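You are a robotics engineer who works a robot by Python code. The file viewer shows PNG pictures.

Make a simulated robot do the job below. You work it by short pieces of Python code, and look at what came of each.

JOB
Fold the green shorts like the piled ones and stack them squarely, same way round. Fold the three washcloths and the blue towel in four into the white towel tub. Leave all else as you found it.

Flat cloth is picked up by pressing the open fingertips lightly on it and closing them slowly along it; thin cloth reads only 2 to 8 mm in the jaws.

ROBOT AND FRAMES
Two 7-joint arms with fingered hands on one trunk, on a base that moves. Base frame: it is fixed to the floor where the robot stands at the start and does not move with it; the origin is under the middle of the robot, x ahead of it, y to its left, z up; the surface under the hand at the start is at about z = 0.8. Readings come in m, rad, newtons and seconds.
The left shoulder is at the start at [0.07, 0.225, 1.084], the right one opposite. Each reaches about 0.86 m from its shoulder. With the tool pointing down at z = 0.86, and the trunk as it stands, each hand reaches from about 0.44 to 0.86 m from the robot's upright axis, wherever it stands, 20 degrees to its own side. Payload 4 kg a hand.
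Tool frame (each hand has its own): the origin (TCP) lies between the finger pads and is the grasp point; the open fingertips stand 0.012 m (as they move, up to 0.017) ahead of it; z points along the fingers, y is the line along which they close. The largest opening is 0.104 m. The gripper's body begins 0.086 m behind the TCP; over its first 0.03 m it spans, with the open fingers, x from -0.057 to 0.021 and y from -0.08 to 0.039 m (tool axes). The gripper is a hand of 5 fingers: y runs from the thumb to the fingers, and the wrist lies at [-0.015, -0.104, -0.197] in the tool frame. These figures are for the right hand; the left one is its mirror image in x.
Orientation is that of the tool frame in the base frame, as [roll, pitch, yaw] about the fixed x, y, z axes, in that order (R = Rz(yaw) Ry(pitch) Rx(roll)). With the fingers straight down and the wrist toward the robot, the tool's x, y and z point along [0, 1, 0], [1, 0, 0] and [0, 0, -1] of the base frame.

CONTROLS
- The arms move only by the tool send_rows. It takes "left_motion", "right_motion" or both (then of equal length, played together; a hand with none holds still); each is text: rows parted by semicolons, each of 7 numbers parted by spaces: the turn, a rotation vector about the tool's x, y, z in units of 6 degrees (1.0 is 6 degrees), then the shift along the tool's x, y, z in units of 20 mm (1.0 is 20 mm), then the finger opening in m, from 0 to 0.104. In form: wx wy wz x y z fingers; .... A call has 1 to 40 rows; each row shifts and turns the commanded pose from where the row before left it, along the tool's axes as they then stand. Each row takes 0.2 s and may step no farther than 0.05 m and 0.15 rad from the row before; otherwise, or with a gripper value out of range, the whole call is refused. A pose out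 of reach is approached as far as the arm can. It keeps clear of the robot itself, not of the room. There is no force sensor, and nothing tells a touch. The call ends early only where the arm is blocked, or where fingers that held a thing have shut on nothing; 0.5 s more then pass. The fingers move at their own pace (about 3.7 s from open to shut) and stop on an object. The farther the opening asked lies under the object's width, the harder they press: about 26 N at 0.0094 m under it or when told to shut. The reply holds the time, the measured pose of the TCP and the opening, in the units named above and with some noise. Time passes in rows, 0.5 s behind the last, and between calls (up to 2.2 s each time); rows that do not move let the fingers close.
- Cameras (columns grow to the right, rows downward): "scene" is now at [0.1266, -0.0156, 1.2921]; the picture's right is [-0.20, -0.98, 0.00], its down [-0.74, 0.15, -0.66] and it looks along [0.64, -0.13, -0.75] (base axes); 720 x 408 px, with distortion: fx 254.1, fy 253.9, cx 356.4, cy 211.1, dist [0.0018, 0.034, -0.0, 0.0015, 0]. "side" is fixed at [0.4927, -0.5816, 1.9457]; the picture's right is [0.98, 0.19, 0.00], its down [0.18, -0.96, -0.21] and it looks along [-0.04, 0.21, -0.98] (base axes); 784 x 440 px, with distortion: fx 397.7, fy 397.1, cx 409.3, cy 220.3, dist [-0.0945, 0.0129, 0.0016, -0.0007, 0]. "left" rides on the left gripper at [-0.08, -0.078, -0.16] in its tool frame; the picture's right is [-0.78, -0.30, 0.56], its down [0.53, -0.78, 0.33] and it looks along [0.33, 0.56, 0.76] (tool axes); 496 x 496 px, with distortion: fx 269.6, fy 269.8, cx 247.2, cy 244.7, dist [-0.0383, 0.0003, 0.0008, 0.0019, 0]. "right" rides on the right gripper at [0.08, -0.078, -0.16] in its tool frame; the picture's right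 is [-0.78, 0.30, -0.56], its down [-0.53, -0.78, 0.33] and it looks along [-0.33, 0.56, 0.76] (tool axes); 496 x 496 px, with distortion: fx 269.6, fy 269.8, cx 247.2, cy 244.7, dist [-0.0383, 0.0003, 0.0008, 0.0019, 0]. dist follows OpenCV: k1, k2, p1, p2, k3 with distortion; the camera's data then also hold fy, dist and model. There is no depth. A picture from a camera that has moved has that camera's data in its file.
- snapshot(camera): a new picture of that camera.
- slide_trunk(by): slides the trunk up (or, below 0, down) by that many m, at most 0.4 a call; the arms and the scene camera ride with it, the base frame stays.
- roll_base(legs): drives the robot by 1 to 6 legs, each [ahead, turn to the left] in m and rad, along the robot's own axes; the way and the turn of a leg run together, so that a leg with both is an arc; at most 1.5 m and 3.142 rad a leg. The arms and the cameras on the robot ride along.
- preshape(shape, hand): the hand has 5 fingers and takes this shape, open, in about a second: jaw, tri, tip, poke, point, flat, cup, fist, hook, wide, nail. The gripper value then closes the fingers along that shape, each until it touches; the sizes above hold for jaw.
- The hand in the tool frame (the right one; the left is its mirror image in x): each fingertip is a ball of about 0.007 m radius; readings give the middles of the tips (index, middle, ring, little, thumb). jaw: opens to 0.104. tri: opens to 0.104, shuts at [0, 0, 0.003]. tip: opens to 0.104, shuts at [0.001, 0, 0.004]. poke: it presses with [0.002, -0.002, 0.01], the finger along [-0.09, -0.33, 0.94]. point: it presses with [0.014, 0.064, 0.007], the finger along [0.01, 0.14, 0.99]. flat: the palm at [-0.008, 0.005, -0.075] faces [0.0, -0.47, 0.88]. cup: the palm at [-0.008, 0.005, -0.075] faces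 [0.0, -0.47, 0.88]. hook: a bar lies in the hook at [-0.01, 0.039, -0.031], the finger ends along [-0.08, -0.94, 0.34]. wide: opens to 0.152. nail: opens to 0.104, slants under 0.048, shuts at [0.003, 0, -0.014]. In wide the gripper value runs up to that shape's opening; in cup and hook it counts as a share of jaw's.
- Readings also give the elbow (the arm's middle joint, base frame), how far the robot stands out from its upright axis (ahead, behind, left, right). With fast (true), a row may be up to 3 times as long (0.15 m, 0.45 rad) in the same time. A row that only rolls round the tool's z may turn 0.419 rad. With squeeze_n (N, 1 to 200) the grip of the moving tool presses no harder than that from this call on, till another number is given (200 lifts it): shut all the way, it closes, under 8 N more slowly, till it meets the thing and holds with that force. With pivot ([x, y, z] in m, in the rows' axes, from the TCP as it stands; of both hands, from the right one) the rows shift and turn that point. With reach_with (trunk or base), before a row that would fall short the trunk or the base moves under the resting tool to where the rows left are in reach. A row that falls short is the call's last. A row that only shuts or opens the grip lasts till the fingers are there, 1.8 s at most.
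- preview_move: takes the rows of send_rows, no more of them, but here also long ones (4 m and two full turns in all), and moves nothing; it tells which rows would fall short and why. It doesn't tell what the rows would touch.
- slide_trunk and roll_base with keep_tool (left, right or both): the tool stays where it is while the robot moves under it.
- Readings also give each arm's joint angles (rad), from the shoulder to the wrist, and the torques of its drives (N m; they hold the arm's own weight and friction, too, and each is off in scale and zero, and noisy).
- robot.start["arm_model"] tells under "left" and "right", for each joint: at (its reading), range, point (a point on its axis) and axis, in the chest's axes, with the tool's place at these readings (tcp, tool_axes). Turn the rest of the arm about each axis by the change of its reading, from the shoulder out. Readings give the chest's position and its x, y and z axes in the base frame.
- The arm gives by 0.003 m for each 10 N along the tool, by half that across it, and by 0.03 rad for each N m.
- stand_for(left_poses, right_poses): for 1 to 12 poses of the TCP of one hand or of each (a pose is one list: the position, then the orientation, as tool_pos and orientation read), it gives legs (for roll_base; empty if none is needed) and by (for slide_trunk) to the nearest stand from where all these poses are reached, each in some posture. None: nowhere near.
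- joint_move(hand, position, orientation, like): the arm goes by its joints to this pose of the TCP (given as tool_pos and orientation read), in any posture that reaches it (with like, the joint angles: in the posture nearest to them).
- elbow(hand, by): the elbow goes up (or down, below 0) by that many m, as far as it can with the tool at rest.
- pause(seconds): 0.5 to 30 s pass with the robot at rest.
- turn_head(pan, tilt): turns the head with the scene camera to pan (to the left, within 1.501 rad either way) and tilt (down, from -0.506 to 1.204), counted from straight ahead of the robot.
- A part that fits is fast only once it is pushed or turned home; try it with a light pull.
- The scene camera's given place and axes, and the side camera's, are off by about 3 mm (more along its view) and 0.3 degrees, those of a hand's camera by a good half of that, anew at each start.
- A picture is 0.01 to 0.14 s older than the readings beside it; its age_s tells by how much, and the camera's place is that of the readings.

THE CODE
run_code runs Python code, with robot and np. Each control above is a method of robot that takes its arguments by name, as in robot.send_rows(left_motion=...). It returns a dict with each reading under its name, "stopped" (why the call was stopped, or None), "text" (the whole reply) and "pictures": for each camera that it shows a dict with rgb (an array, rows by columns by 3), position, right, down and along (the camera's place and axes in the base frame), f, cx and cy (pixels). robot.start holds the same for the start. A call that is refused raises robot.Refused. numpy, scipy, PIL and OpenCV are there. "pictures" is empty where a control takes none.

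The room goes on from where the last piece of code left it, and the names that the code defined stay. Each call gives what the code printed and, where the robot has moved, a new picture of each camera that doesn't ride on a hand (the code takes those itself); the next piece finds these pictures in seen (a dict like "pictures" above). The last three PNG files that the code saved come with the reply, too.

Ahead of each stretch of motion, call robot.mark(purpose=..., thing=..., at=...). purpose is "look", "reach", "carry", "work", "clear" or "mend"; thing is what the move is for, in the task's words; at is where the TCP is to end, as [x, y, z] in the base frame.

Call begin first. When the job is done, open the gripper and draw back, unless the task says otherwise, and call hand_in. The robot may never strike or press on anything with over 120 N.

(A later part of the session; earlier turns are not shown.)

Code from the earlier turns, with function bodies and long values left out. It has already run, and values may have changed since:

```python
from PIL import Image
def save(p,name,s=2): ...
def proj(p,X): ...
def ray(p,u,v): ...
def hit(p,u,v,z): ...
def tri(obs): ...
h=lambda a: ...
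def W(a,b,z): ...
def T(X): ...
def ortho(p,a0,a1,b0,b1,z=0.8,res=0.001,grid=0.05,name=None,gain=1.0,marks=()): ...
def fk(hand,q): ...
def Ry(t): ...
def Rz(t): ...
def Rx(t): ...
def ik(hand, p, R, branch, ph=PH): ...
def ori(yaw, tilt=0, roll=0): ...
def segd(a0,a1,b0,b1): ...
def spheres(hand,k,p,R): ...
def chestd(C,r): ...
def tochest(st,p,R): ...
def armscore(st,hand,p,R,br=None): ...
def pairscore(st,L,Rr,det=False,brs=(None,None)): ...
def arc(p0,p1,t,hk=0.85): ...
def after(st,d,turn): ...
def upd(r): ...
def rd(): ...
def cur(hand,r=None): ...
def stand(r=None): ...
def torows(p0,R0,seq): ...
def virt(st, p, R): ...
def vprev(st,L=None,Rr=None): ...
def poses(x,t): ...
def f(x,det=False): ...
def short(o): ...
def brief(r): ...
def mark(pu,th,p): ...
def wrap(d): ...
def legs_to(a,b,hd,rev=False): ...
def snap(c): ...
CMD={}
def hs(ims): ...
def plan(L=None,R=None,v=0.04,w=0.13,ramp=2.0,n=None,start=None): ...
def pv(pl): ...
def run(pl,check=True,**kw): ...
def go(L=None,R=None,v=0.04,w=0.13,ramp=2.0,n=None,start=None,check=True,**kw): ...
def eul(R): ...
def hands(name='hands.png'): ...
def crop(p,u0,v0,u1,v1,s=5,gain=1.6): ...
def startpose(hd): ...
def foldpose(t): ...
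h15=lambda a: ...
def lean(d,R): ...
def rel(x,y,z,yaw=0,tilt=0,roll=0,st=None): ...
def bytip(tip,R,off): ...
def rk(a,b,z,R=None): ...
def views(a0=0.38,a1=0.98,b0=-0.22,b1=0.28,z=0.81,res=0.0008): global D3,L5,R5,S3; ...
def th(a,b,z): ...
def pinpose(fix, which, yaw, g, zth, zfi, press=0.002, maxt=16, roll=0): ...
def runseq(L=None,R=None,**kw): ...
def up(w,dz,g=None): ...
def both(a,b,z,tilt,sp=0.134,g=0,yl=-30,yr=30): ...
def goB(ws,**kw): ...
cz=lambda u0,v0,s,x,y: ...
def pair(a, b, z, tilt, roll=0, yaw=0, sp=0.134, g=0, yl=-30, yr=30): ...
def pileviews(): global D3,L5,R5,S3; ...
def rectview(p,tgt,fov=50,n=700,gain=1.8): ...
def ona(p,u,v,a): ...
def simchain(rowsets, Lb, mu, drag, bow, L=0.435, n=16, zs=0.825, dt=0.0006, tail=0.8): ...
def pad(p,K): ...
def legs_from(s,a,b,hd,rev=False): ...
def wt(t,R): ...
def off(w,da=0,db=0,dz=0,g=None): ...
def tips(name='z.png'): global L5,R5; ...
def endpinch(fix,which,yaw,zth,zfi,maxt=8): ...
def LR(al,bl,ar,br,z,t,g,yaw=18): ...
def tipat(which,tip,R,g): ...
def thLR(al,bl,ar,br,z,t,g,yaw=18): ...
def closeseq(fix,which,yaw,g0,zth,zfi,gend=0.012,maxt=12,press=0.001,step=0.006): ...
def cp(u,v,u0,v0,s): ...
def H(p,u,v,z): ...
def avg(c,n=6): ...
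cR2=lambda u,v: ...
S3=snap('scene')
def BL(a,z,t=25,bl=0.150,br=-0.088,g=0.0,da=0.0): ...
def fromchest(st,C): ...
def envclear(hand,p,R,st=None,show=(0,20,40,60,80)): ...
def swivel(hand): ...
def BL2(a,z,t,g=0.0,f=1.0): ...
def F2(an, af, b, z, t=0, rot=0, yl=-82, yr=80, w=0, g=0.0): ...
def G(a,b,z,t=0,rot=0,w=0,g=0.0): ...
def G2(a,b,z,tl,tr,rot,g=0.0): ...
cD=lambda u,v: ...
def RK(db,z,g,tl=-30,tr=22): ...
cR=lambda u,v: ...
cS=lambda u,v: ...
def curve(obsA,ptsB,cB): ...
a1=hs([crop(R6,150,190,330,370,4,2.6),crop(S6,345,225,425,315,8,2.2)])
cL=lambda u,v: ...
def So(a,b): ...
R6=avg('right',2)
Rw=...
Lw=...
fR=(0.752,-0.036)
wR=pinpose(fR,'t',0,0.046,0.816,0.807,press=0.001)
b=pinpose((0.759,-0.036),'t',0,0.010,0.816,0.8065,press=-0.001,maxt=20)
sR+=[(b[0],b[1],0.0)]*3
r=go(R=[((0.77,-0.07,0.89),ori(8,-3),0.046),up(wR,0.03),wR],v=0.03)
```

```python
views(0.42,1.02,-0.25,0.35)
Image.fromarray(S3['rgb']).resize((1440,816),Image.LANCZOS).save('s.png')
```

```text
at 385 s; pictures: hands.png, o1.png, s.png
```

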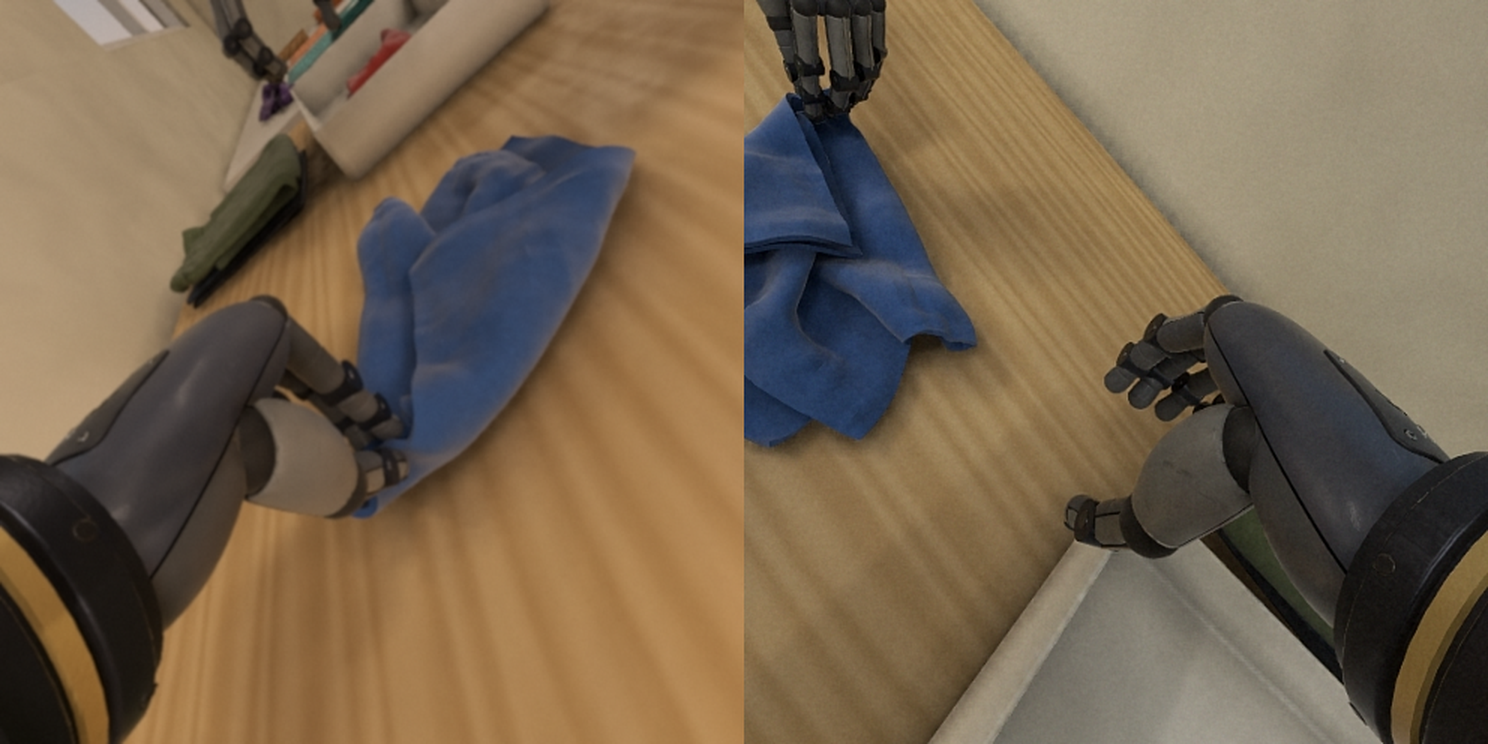

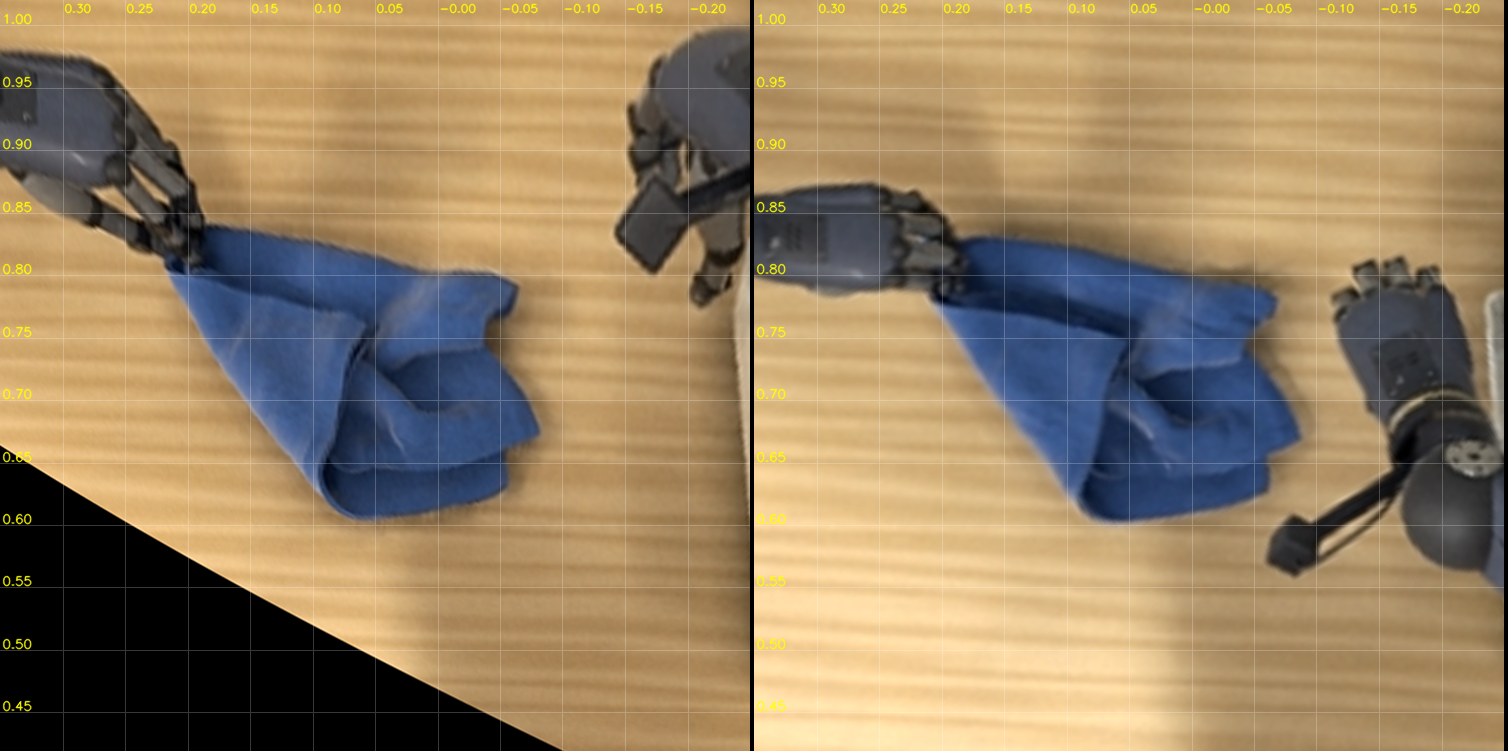

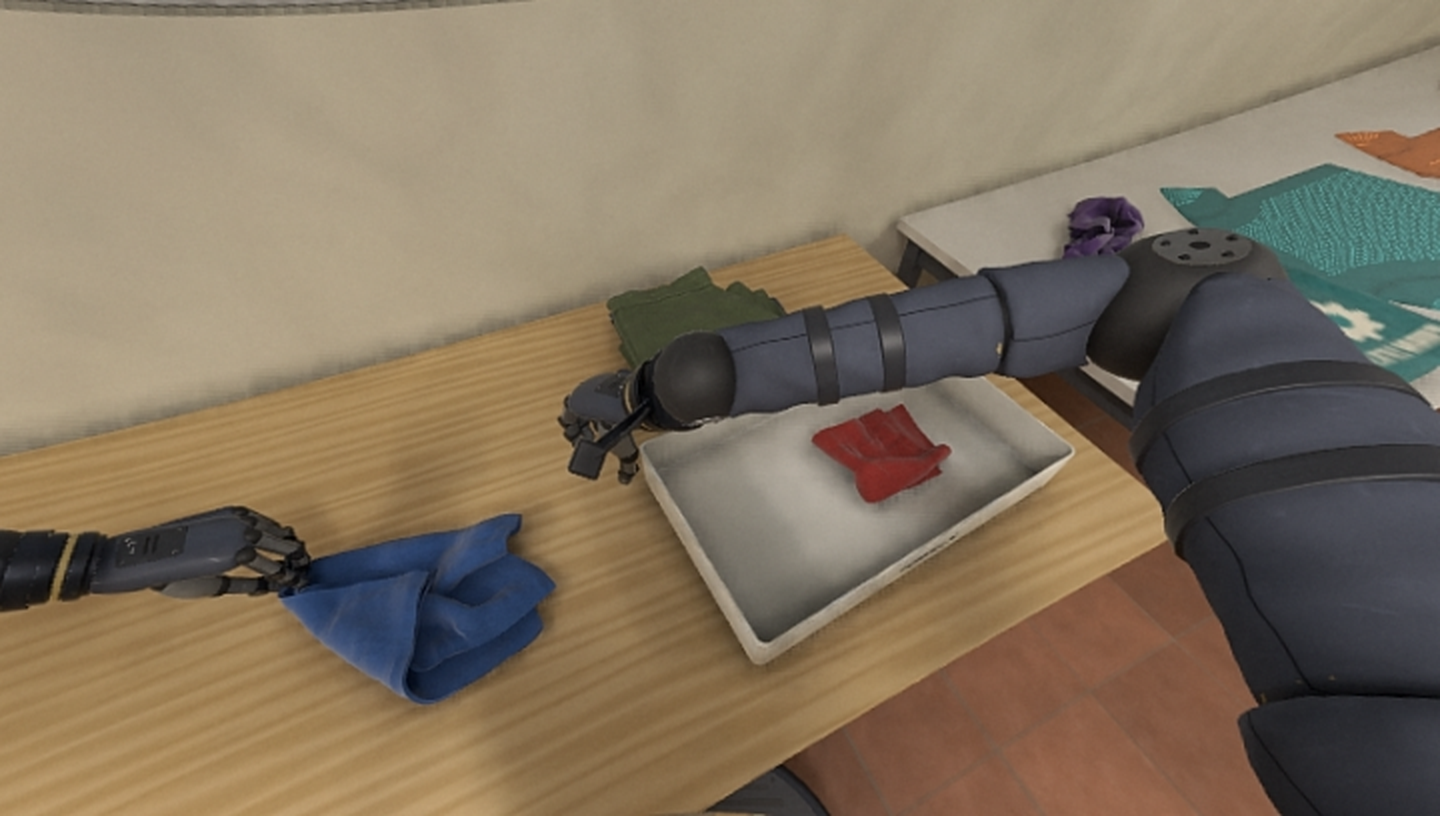

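```python
st=stand()
for yaw in (0,10,20,30):
    for roll in (0,8,14):
        p,R,g=pinpose((0.755,-0.038),'t',yaw,0.046,0.816,0.807,roll=roll)
        x=armscore(st,'right',p,R)
        try:
            o=vprev(st,None,[(p+[0,0,0.05],R),(p,R)])
        except Exception as e: o=str(e)
        print(yaw,roll,None if x is None else round(x[0].max(),3),short(o) if not isinstance(o,str) else o)
```

```text
0 0 -0.014 rrow 1, 2 (row 1: the arm would meet the robot's body; short by 0.019 m
0 8 -0.004 rrow 2 (row 2: the arm would meet the robot's body; short by 0.049 m an
0 14 -0.0 OK
10 0 -0.012 rrow 1, 2 (row 1: the arm would meet the robot's body; short by 0.015 m
10 8 -0.004 rrow 2 (row 2: the arm would meet the robot's body; short by 0.038 m an
10 14 -0.0 OK
20 0 -0.011 rrow 1, 2 (row 1: the arm would meet the robot's body; short by 0.012 m
20 8 -0.004 rrow 2 (row 2: the arm would meet the robot's body; short by 0.04 m and
20 14 -0.001 OK
30 0 -0.01 rrow 1, 2 (row 1: the arm would meet the robot's body; short by 0.011 m
30 8 -0.005 rrow 2 (row 2: the arm would meet the robot's body; short by 0.05 m and
30 14 -0.004 rrow 2 (row 2: the arm would meet the robot's body; short by 0.02 m and
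at 385 s; pictures: scene, side
```

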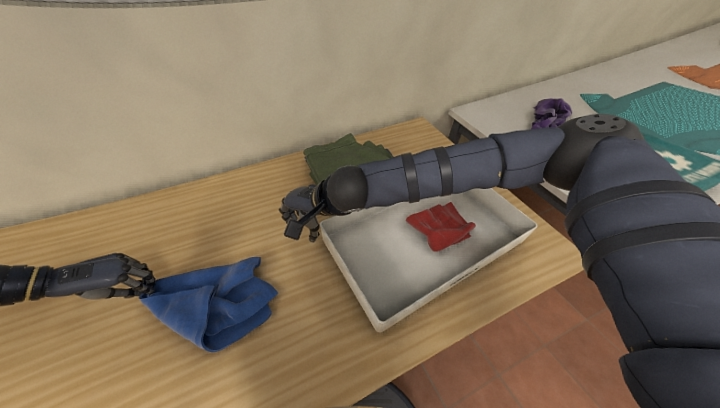

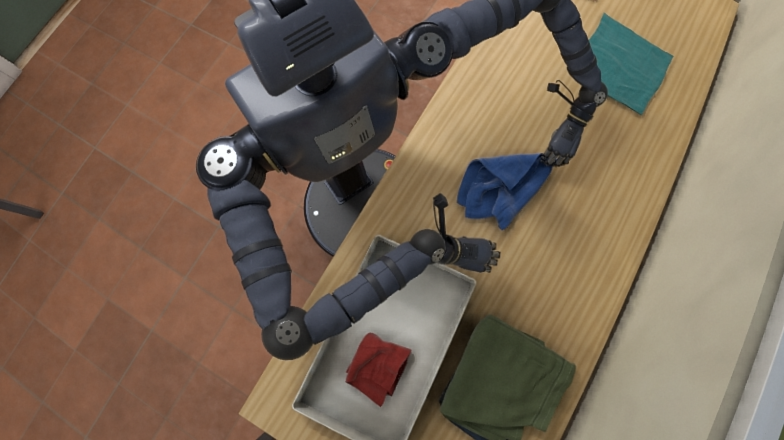

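```python
def DR(a,z,bl=0.085,br=-0.16,yl=-75,tl=20,t=0,g=0.0): return [((a,bl,z),wt(t,ori(yl,tl)),g),((a,br,z),wt(t,ori(8,0,5)),g)]
SP=0.15
steps={'pinch':[(np.array([0.80,0.18,0.845]),ori(-85,14),0),pinpose((0.755,-0.038),'t',0,0.046,0.816,0.807,roll=4)],
'lift':DR(0.70,1.07,0.12,-0.125),'near':DR(0.56,1.03),'near2':DR(0.62,0.95,t=10),'end':DR(0.78,0.83,t=25),
'mid':G(0.665,-0.035,0.81),'up':G(0.65,-0.08,1.05),'over':G(0.645,-0.31,1.03),'touch':G(0.645,-0.32,0.93,t=10),'lay':G(0.645,-0.43,0.83,t=25)}
for hd in (-25,-18,-12,-6,0):
  for zc in (1.224,1.17,1.27):
    st=(0.267,-0.104,hd,zc)
    print(hd,zc,{k:round(float(pairscore(st,(np.array(v[0][0]),v[0][1]),(np.array(v[1][0]),v[1][1]))),3) for k,v in steps.items()})
```

```text
-25 1.224 {'pinch': -0.008, 'lift': 0.043, 'near': -1.0, 'near2': 0.017, 'end': 0.037, 'mid': 0.02, 'up': 0.025, 'over': 0.043, 'touch': 0.043, 'lay': 0.019}
-25 1.17 {'pinch': -0.001, 'lift': 0.041, 'near': -1.0, 'near2': 0.002, 'end': 0.044, 'mid': 0.02, 'up': 0.025, 'over': 0.043, 'touch': 0.043, 'lay': 0.025}
-25 1.27 {'pinch': -0.016, 'lift': 0.044, 'near': -1.0, 'near2': 0.027, 'end': 0.029, 'mid': 0.015, 'up': 0.025, 'over': 0.043, 'touch': 0.043, 'lay': 0.01}
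-18 1.224 {'pinch': 0.005, 'lift': 0.057, 'near': -1.0, 'near2': 0.018, 'end': 0.054, 'mid': 0.031, 'up': 0.03, 'over': 0.043, 'touch': 0.043, 'lay': -0.001}
-18 1.17 {'pinch': 0.011, 'lift': 0.056, 'near': -1.0, 'near2': 0.003, 'end': 0.06, 'mid': 0.031, 'up': 0.03, 'over': 0.043, 'touch': 0.043, 'lay': 0.006}
-18 1.27 {'pinch': -0.001, 'lift': 0.058, 'near': -1.0, 'near2': 0.033, 'end': 0.047, 'mid': 0.03, 'up': 0.03, 'over': 0.043, 'touch': 0.043, 'lay': -0.016}
-12 1.224 {'pinch': 0.018, 'lift': 0.07, 'near': -1.0, 'near2': 0.016, 'end': 0.068, 'mid': 0.037, 'up': 0.032, 'over': 0.038, 'touch': 0.043, 'lay': -1.0}
-12 1.17 {'pinch': 0.024, 'lift': 0.069, 'near': -1.0, 'near2': 0.005, 'end': 0.074, 'mid': 0.037, 'up': 0.032, 'over': 0.042, 'touch': 0.043, 'lay': -0.029}
-12 1.27 {'pinch': 0.011, 'lift': 0.071, 'near': -1.0, 'near2': 0.029, 'end': 0.062, 'mid': 0.037, 'up': 0.032, 'over': 0.04, 'touch': 0.043, 'lay': -1.0}
-6 1.224 {'pinch': 0.032, 'lift': 0.068, 'near': -1.0, 'near2': 0.002, 'end': 0.083, 'mid': 0.041, 'up': 0.031, 'over': 0.022, 'touch': 0.036, 'lay': -1.0}
-6 1.17 {'pinch': 0.038, 'lift': 0.076, 'near': -1.0, 'near2': -1.0, 'end': 0.088, 'mid': 0.041, 'up': 0.031, 'over': 0.026, 'touch': 0.037, 'lay': -1.0}
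-6 1.27 {'pinch': 0.025, 'lift': 0.066, 'near': -1.0, 'near2': 0.017, 'end': 0.077, 'mid': 0.041, 'up': 0.031, 'over': 0.025, 'touch': 0.033, 'lay': -1.0}
0 1.224 {'pinch': 0.047, 'lift': 0.051, 'near': -1.0, 'near2': -1.0, 'end': 0.097, 'mid': 0.043, 'up': 0.028, 'over': 0.008, 'touch': 0.021, 'lay': -1.0}
0 1.17 {'pinch': 0.053, 'lift': 0.06, 'near': -1.0, 'near2': -1.0, 'end': 0.089, 'mid': 0.043, 'up': 0.028, 'over': 0.013, 'touch': 0.023, 'lay': -1.0}
0 1.27 {'pinch': 0.041, 'lift': 0.049, 'near': -1.0, 'near2': 0.005, 'end': 0.092, 'mid': 0.043, 'up': 0.028, 'over': 0.011, 'touch': 0.018, 'lay': -1.0}
at 385 s; pictures: none, as the robot has not moved
```

```python
R5=avg('right',4);S3=avg('scene',4);D3=avg('side',4);L5=avg('left',4)
Image.fromarray(hs([crop(R5,40,130,200,290,4.5,1.7),crop(S3,210,235,290,315,9,1.4)])).save('z.png')
Image.fromarray(hs([crop(L5,300,60,440,200,5,1.4),crop(D3,470,175,540,245,10,1.4)])).save('z2.png')
```

```text
at 385 s; pictures: z.png, z2.png
```

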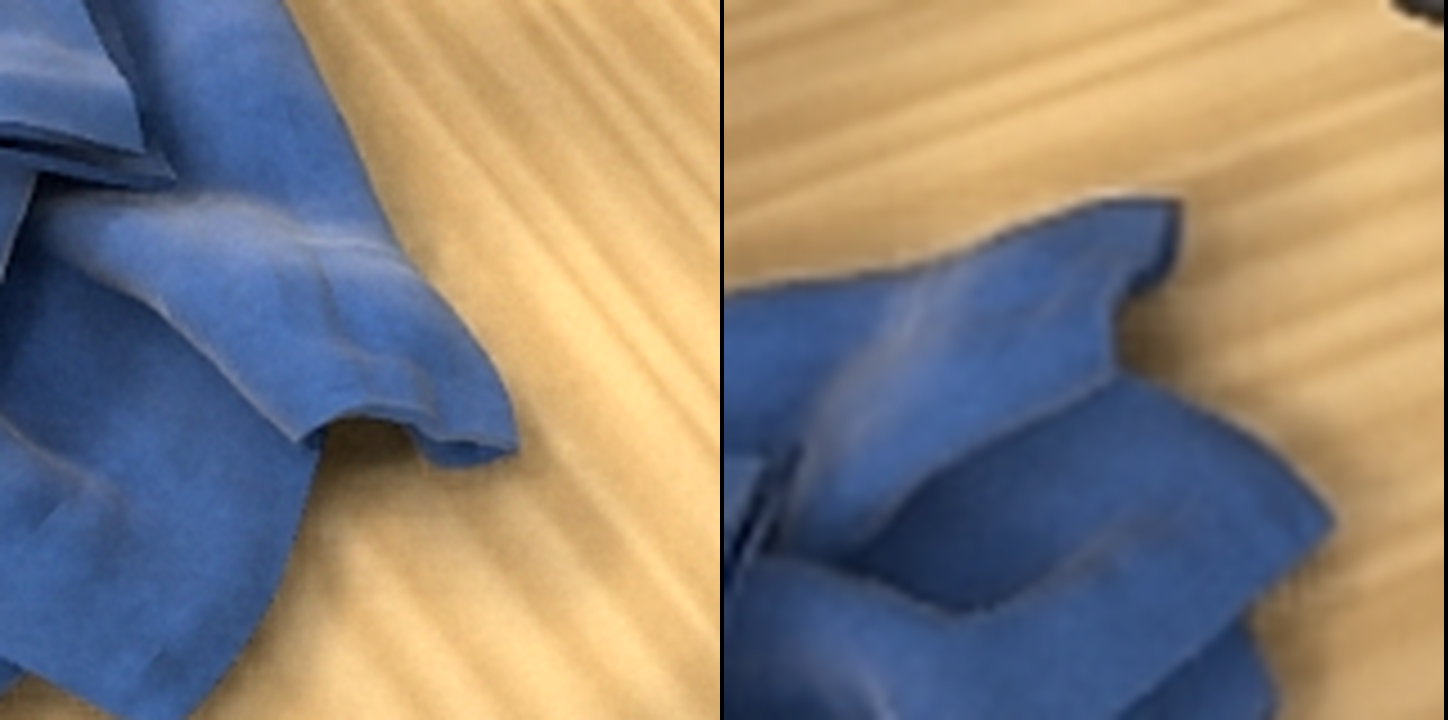

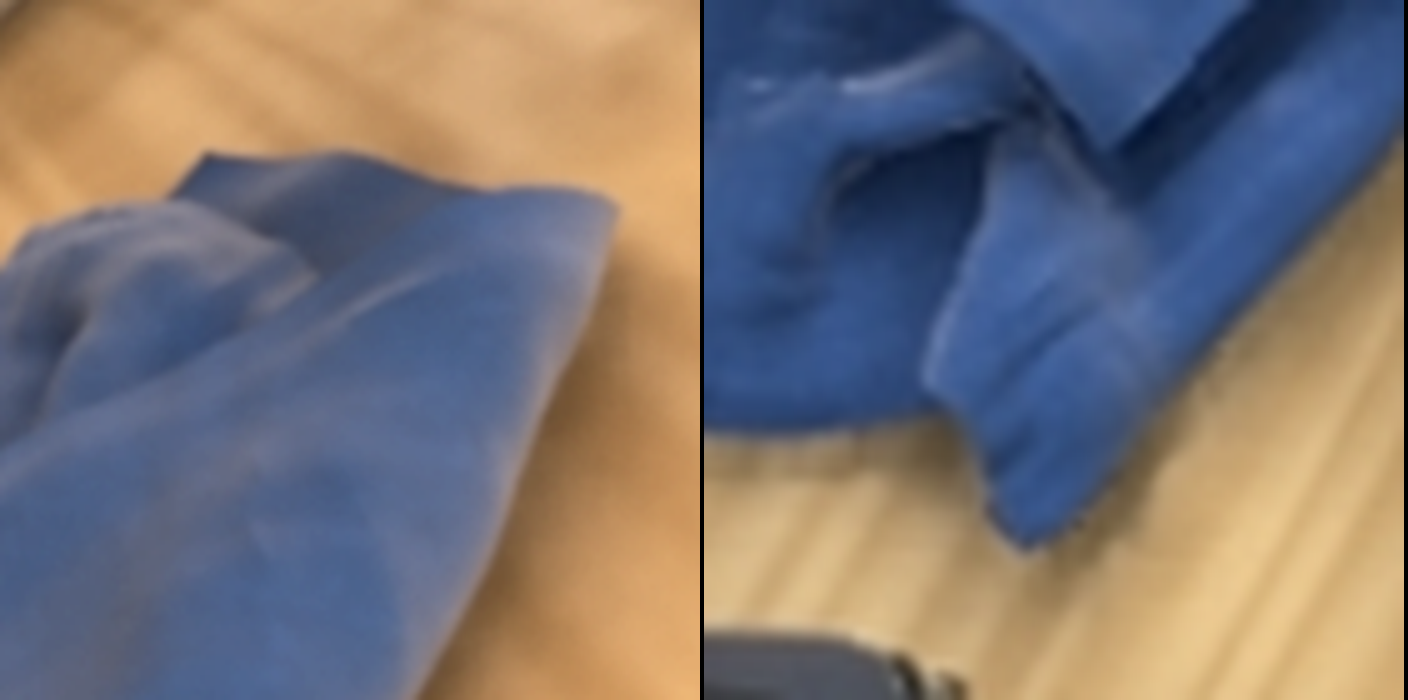

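```python
def t4(name,r=None,s=None,l=None,d=None):
    o=[]
    if r:o.append((R5,*cp(*r,40,130,4.5)))
    if s:o.append((S3,*cp(s[0]-724,s[1],210,235,9)))
    if l:o.append((L5,*cp(*l,300,60,5)))
    if d:o.append((D3,*cp(d[0]-704,d[1],470,175,10)))
    X,e=tri(o);print(name,T(X).round(3),e)
t4('crease tip',(517,450),(1182,203),(617,205),(1030,548))
t4('pleat end',(297,441),(1115,372),None,(925,382))
t4('arch',(370,412),(1115,310),None,(965,425))
t4('tube bottom',(440,468),(1160,283),None,(990,515))
t4('crease bend',(400,250),(940,262),None,(1170,380))
print(H(R5,*cp(290,0,40,130,4.5),0.82),H(D3,*cp(1400-704,130,470,175,10),0.82))
```

```text
crease tip [ 0.73  -0.045  0.827] [array([-57.8,  -0.6]), array([-5. , 18.8]), array([-149.2,   31.1]), array([-11.8, -16.6])]
pleat end [ 0.737 -0.042  0.822] [array([-5.4, -1.1]), array([ 1.3, -0.9]), array([0.8, 0.6])]
arch [ 0.752 -0.048  0.83 ] [array([-5.3,  0.2]), array([ 1.5, -1.4]), array([ 1., -0.])]
tube bottom [ 0.773 -0.058  0.798] [array([-4.7, -0.6]), array([ 2.2, -1.3]), array([ 1.2, -0.3])]
crease bend [ 0.799 -0.001  0.814] [array([-4.,  0.]), array([ 1.2, -1.2]), array([ 0.8, -0. ])]
[0.826 0.084 0.82 ] [0.823 0.099 0.82 ]
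at 385 s; pictures: none, as the robot has not moved
```

```python
def closeseq(fix,which,yaw,g0,zth,zfi,gend=0.012,maxt=12,press=0.001,step=0.006,roll=0):
    s=[pinpose(fix,which,yaw,g,zth,zfi,press=press,maxt=maxt,roll=roll) for g in np.arange(g0-step,gend+0.008,-step)]
    b=pinpose(fix,which,yaw,gend,zth,zfi,press=-0.001,maxt=maxt,roll=roll)
    return s+[(b[0],b[1],0.0)]*3
fix=(0.763,-0.042);yaw=2;g0=0.040
w=pinpose(fix,'t',yaw,g0,0.813,0.810,roll=14,press=0.001)
print(w[0],envclear('right',w[0],w[1]))
mark('mend','blue towel',w[0])
r=go(R=[(w[0]+[0,-0.01,0.06],w[1],g0),w],v=0.035)
tips()
```

```text
[ 0.79059682 -0.04176251  0.81389975] ([(0, 0.066, 0.052), (20, 0.059, 0.052), (40, 0.079, 0.052), (60, 0.1, 0.052), (80, 0.123, 0.052)], 'cam', 0.235, 0.161)
t 386.9 stopped None stand [0.266, -0.104, -25.431, 1.224]
  left [0.7986, 0.1801, 0.8466] y [0.0, -0.97, 0.24] z [0.0, -0.24, -0.97] g 0.0 el [0.58, 0.36, 1.21]
     q [1.005, 1.587, -1.726, 1.424, 2.831, -0.991, -2.066] tq [3.9, 8.16, 6.05, 0.41, 0.35, -0.34, 0.11]
  right [0.7897, -0.0418, 0.8162] y [1.0, 0.04, -0.03] z [-0.04, 0.24, -0.97] g 0.0406 el [0.51, -0.36, 1.05]
     q [0.99, -0.257, -1.592, 1.15, 0.552, -0.965, 1.211] tq [18.91, -3.63, 3.52, 2.82, -0.34, 0.58, -0.16]
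   err right [-0.9, 0.0, 2.3] mm 0.3 deg
at 387 s; pictures: scene, side, z.png
```

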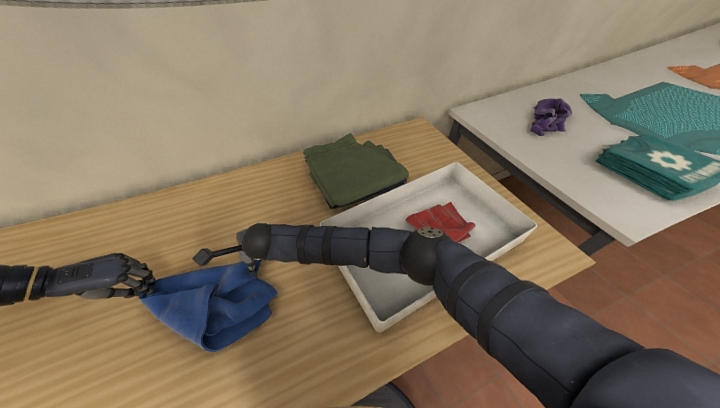

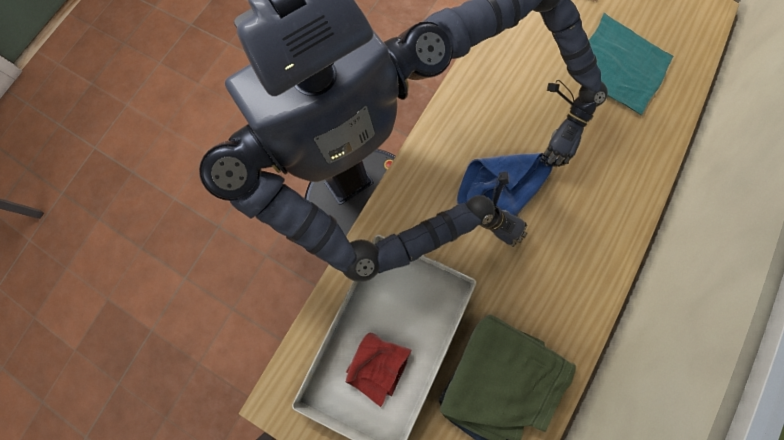

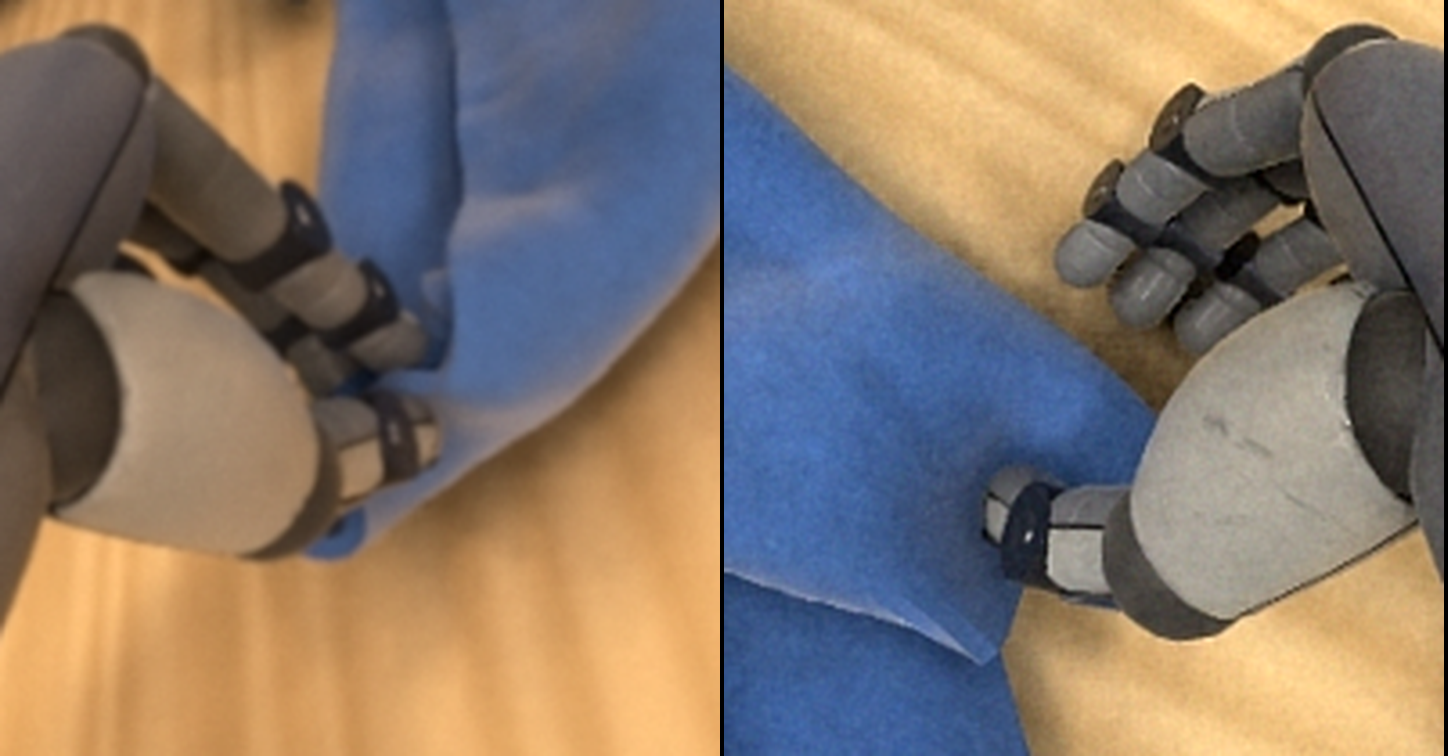

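```python
r=runseq(R=closeseq(fix,'t',yaw,g0,0.814,0.811,roll=14,maxt=14))
tips()
print([l for l in r['text'].split('\n') if 'tip' in l][:4])
```

```text
t 388.6 stopped None stand [0.267, -0.104, -25.427, 1.224]
  left [0.7992, 0.1803, 0.8462] y [0.0, -0.97, 0.24] z [0.0, -0.24, -0.97] g 0.0 el [0.58, 0.36, 1.21]
     q [1.005, 1.587, -1.726, 1.424, 2.831, -0.991, -2.066] tq [4.43, 8.74, 6.21, -0.04, 0.35, -0.32, 0.12]
  right [0.776, -0.0423, 0.8176] y [1.0, 0.04, -0.08] z [-0.08, 0.24, -0.97] g 0.0178 el [0.51, -0.36, 1.05]
     q [0.99, -0.239, -1.585, 1.197, 0.583, -1.012, 1.211] tq [21.51, -4.77, 4.08, 3.46, -0.29, 0.79, -0.09]
   err right [-0.7, -0.1, 0.7] mm 0.23 deg
['left_fingertips: [[-0.0036, 0.0062, 0.0052], [0.0102, 0.0041, 0.0043], [0.0278, -0.0004, 0.0006], [0.0428, 0.0015, -0.012], [0.0023, -0.0103, 0.004]]', 'right_fingertips: [[0.0057, 0.0136, 0.0025], [-0.011, 0.015, 0.0026], [-0.0263, 0.0122, 0.0015], [-0.0426, 0.0147, -0.0129], [0.0012, -0.0104, 0.0014]]']
at 389 s; pictures: scene, side, z.png
```

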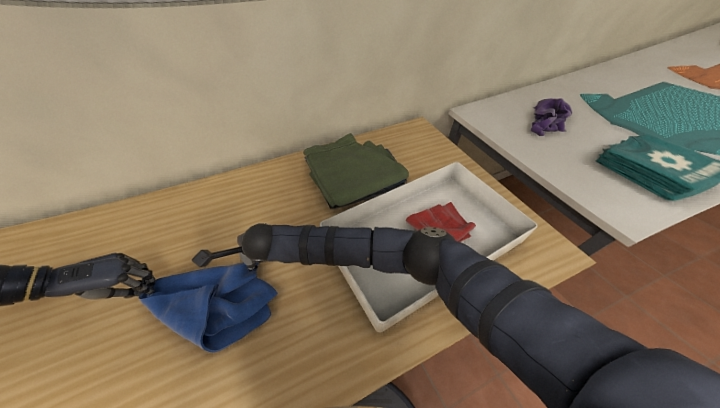

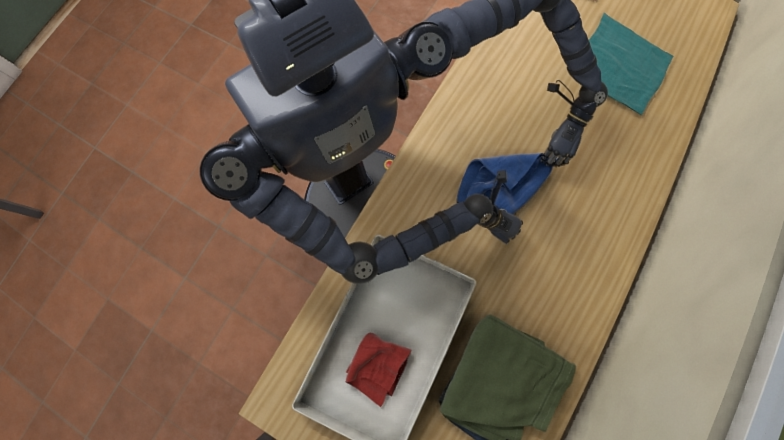

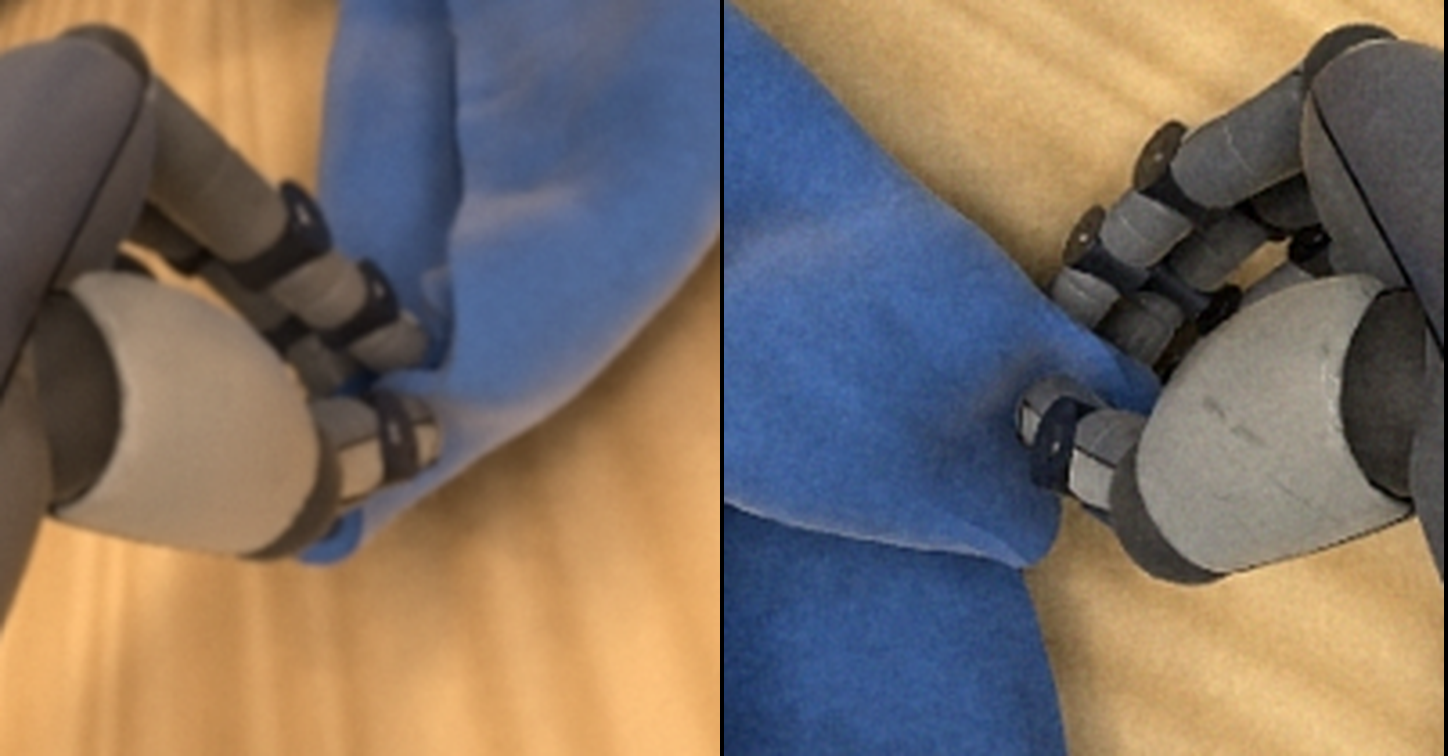

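```python
pl,Rl=cur('left');pr,Rr_=CMD['right'][:2]
def DR(a,z,bl=0.085,br=-0.16,yl=-80,tl=22,t=0,g=0.0,dzl=0.0,dal=0.012): return [((a+dal,bl,z+dzl),wt(t,ori(yl,tl)),g),((a,br,z),wt(t,ori(5,0,10)),g)]
st=stand()
seq=[[(pl+[0,0,0.002],Rl,0.0),(pr+[0,0,0.008],Rr_,0.0)],
     [((0.785,0.178,0.90),ori(-86,17),0.0),((0.765,-0.058,0.895),ori(3,0,13),0.0)],
     DR(0.72,1.0,0.14,-0.103),DR(0.655,1.075,0.10,-0.145)]
for s in seq+[DR(0.655,1.02,0.09,-0.155),DR(0.72,0.93,0.09,-0.155,t=10),DR(0.83,0.83,0.09,-0.155,t=25),G(0.72,-0.035,0.81)]:
    print(pairscore(st,(np.array(s[0][0]),s[0][1]),(np.array(s[1][0]),s[1][1]),det=True))
print(pv(plan(L=[s[0] for s in seq],R=[s[1] for s in seq],v=0.03)))
```

```text
(np.float64(0.004), np.float64(0.161), np.float64(82.0), array([-0.47,  1.11,  0.33,  1.43,  2.09, -1.31, -1.64]), np.float64(106.0), array([ 1.39, -0.34, -2.07,  1.21,  0.93, -0.74,  1.6 ]))
(np.float64(0.017), np.float64(0.175), np.float64(70.0), array([-0.55,  0.99,  0.63,  1.58,  2.01, -1.42, -1.46]), np.float64(94.0), array([ 1.4 , -0.18, -1.84,  1.47,  0.77, -0.97,  1.56]))
(np.float64(0.038), np.float64(0.162), np.float64(58.0), array([-0.66,  0.81,  0.98,  1.98,  2.02, -1.46, -1.09]), np.float64(88.0), array([ 1.5 ,  0.  , -1.61,  1.81,  0.89, -1.25,  1.45]))
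(np.float64(0.045), np.float64(0.135), np.float64(52.0), array([-0.7 ,  0.77,  1.22,  2.29,  2.1 , -1.49, -0.78]), np.float64(88.0), array([ 1.61,  0.16, -1.46,  2.11,  1.04, -1.41,  1.5 ]))
(np.float64(0.045), np.float64(0.144), np.float64(52.0), array([-0.67,  0.65,  1.05,  2.29,  1.96, -1.48, -0.89]), np.float64(88.0), array([ 1.52,  0.2 , -1.57,  2.13,  0.9 , -1.34,  1.53]))
(np.float64(0.054), np.float64(0.185), np.float64(58.0), array([-0.64,  0.66,  0.76,  2.07,  1.83, -1.24, -1.3 ]), np.float64(88.0), array([ 1.35,  0.17, -1.77,  1.94,  0.47, -1.13,  1.56]))
(np.float64(0.029), np.float64(0.185), np.float64(76.0), array([-0.45,  0.92,  0.24,  1.6 ,  2.19, -0.83, -1.99]), np.float64(94.0), array([ 1.2 ,  0.  , -1.97,  1.4 , -0.06, -0.79,  1.86]))
(np.float64(0.016), np.float64(0.043), np.float64(100.0), array([ 0.85,  1.24, -1.39,  1.8 ,  1.67, -0.58, -0.72]), np.float64(94.0), array([ 1.28, -0.15, -1.96,  1.45,  1.49, -0.58, -0.29]))
(13, ['every row is in reach'])
at 389 s; pictures: scene, side
```

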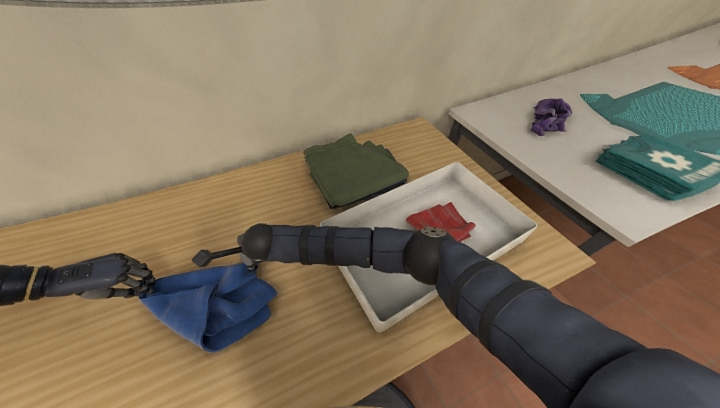

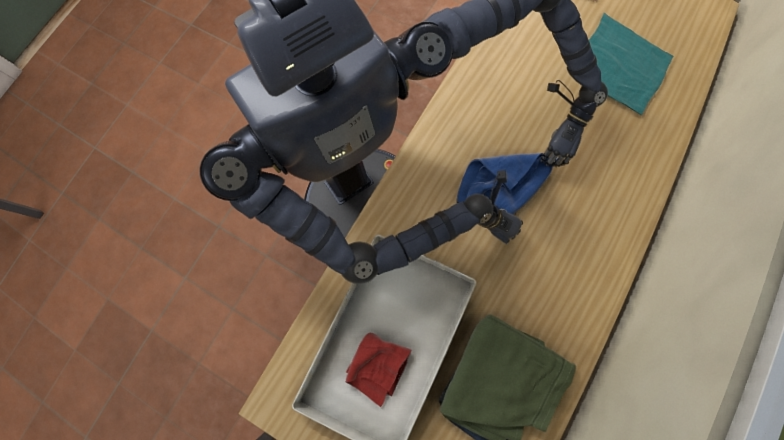

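```python
mark('mend','blue towel',seq[-1][1][0])
r=goB(seq,v=0.028,ramp=3)
print([l for l in r['text'].split('\n') if 'tip' in l][:4])
L5,R5=hands()
S3=snap('scene');Image.fromarray(S3['rgb']).resize((1440,816),Image.LANCZOS).save('s.png')
```

```text
t 392.1 stopped None stand [0.267, -0.104, -25.423, 1.224]
  left [0.6662, 0.0991, 1.0764] y [0.16, -0.92, 0.37] z [0.06, -0.36, -0.93] g 0.0 el [0.37, 0.39, 1.27]
     q [1.36, 2.26, -1.485, 2.29, 2.618, -0.946, -1.339] tq [-3.02, 2.0, 5.71, -0.63, 0.44, 0.38, -0.04]
  right [0.6541, -0.1454, 1.0752] y [1.0, 0.08, -0.0] z [-0.02, 0.17, -0.98] g 0.0044 el [0.52, -0.5, 1.19]
     q [1.468, 0.141, -1.342, 2.112, 0.981, -1.539, 1.428] tq [21.86, 1.11, 5.16, -0.74, -0.48, 0.35, -0.16]
   err left [-0.8, -0.9, 1.4] mm 0.48 deg
   err right [-0.9, -0.4, 0.2] mm 0.3 deg
['left_fingertips: [[-0.0036, 0.0062, 0.0052], [0.0095, 0.0055, 0.0049], [0.0278, -0.0004, 0.0006], [0.0428, 0.0015, -0.012], [0.0023, -0.0103, 0.004]]', 'right_fingertips: [[0.0058, 0.0109, 0.0034], [-0.0114, 0.0087, 0.0035], [-0.0267, 0.0029, 0.0011], [-0.0425, 0.0051, -0.0131], [0.0017, -0.0071, 0.0026]]']
at 393 s; pictures: scene, side, hands.png, s.png
```

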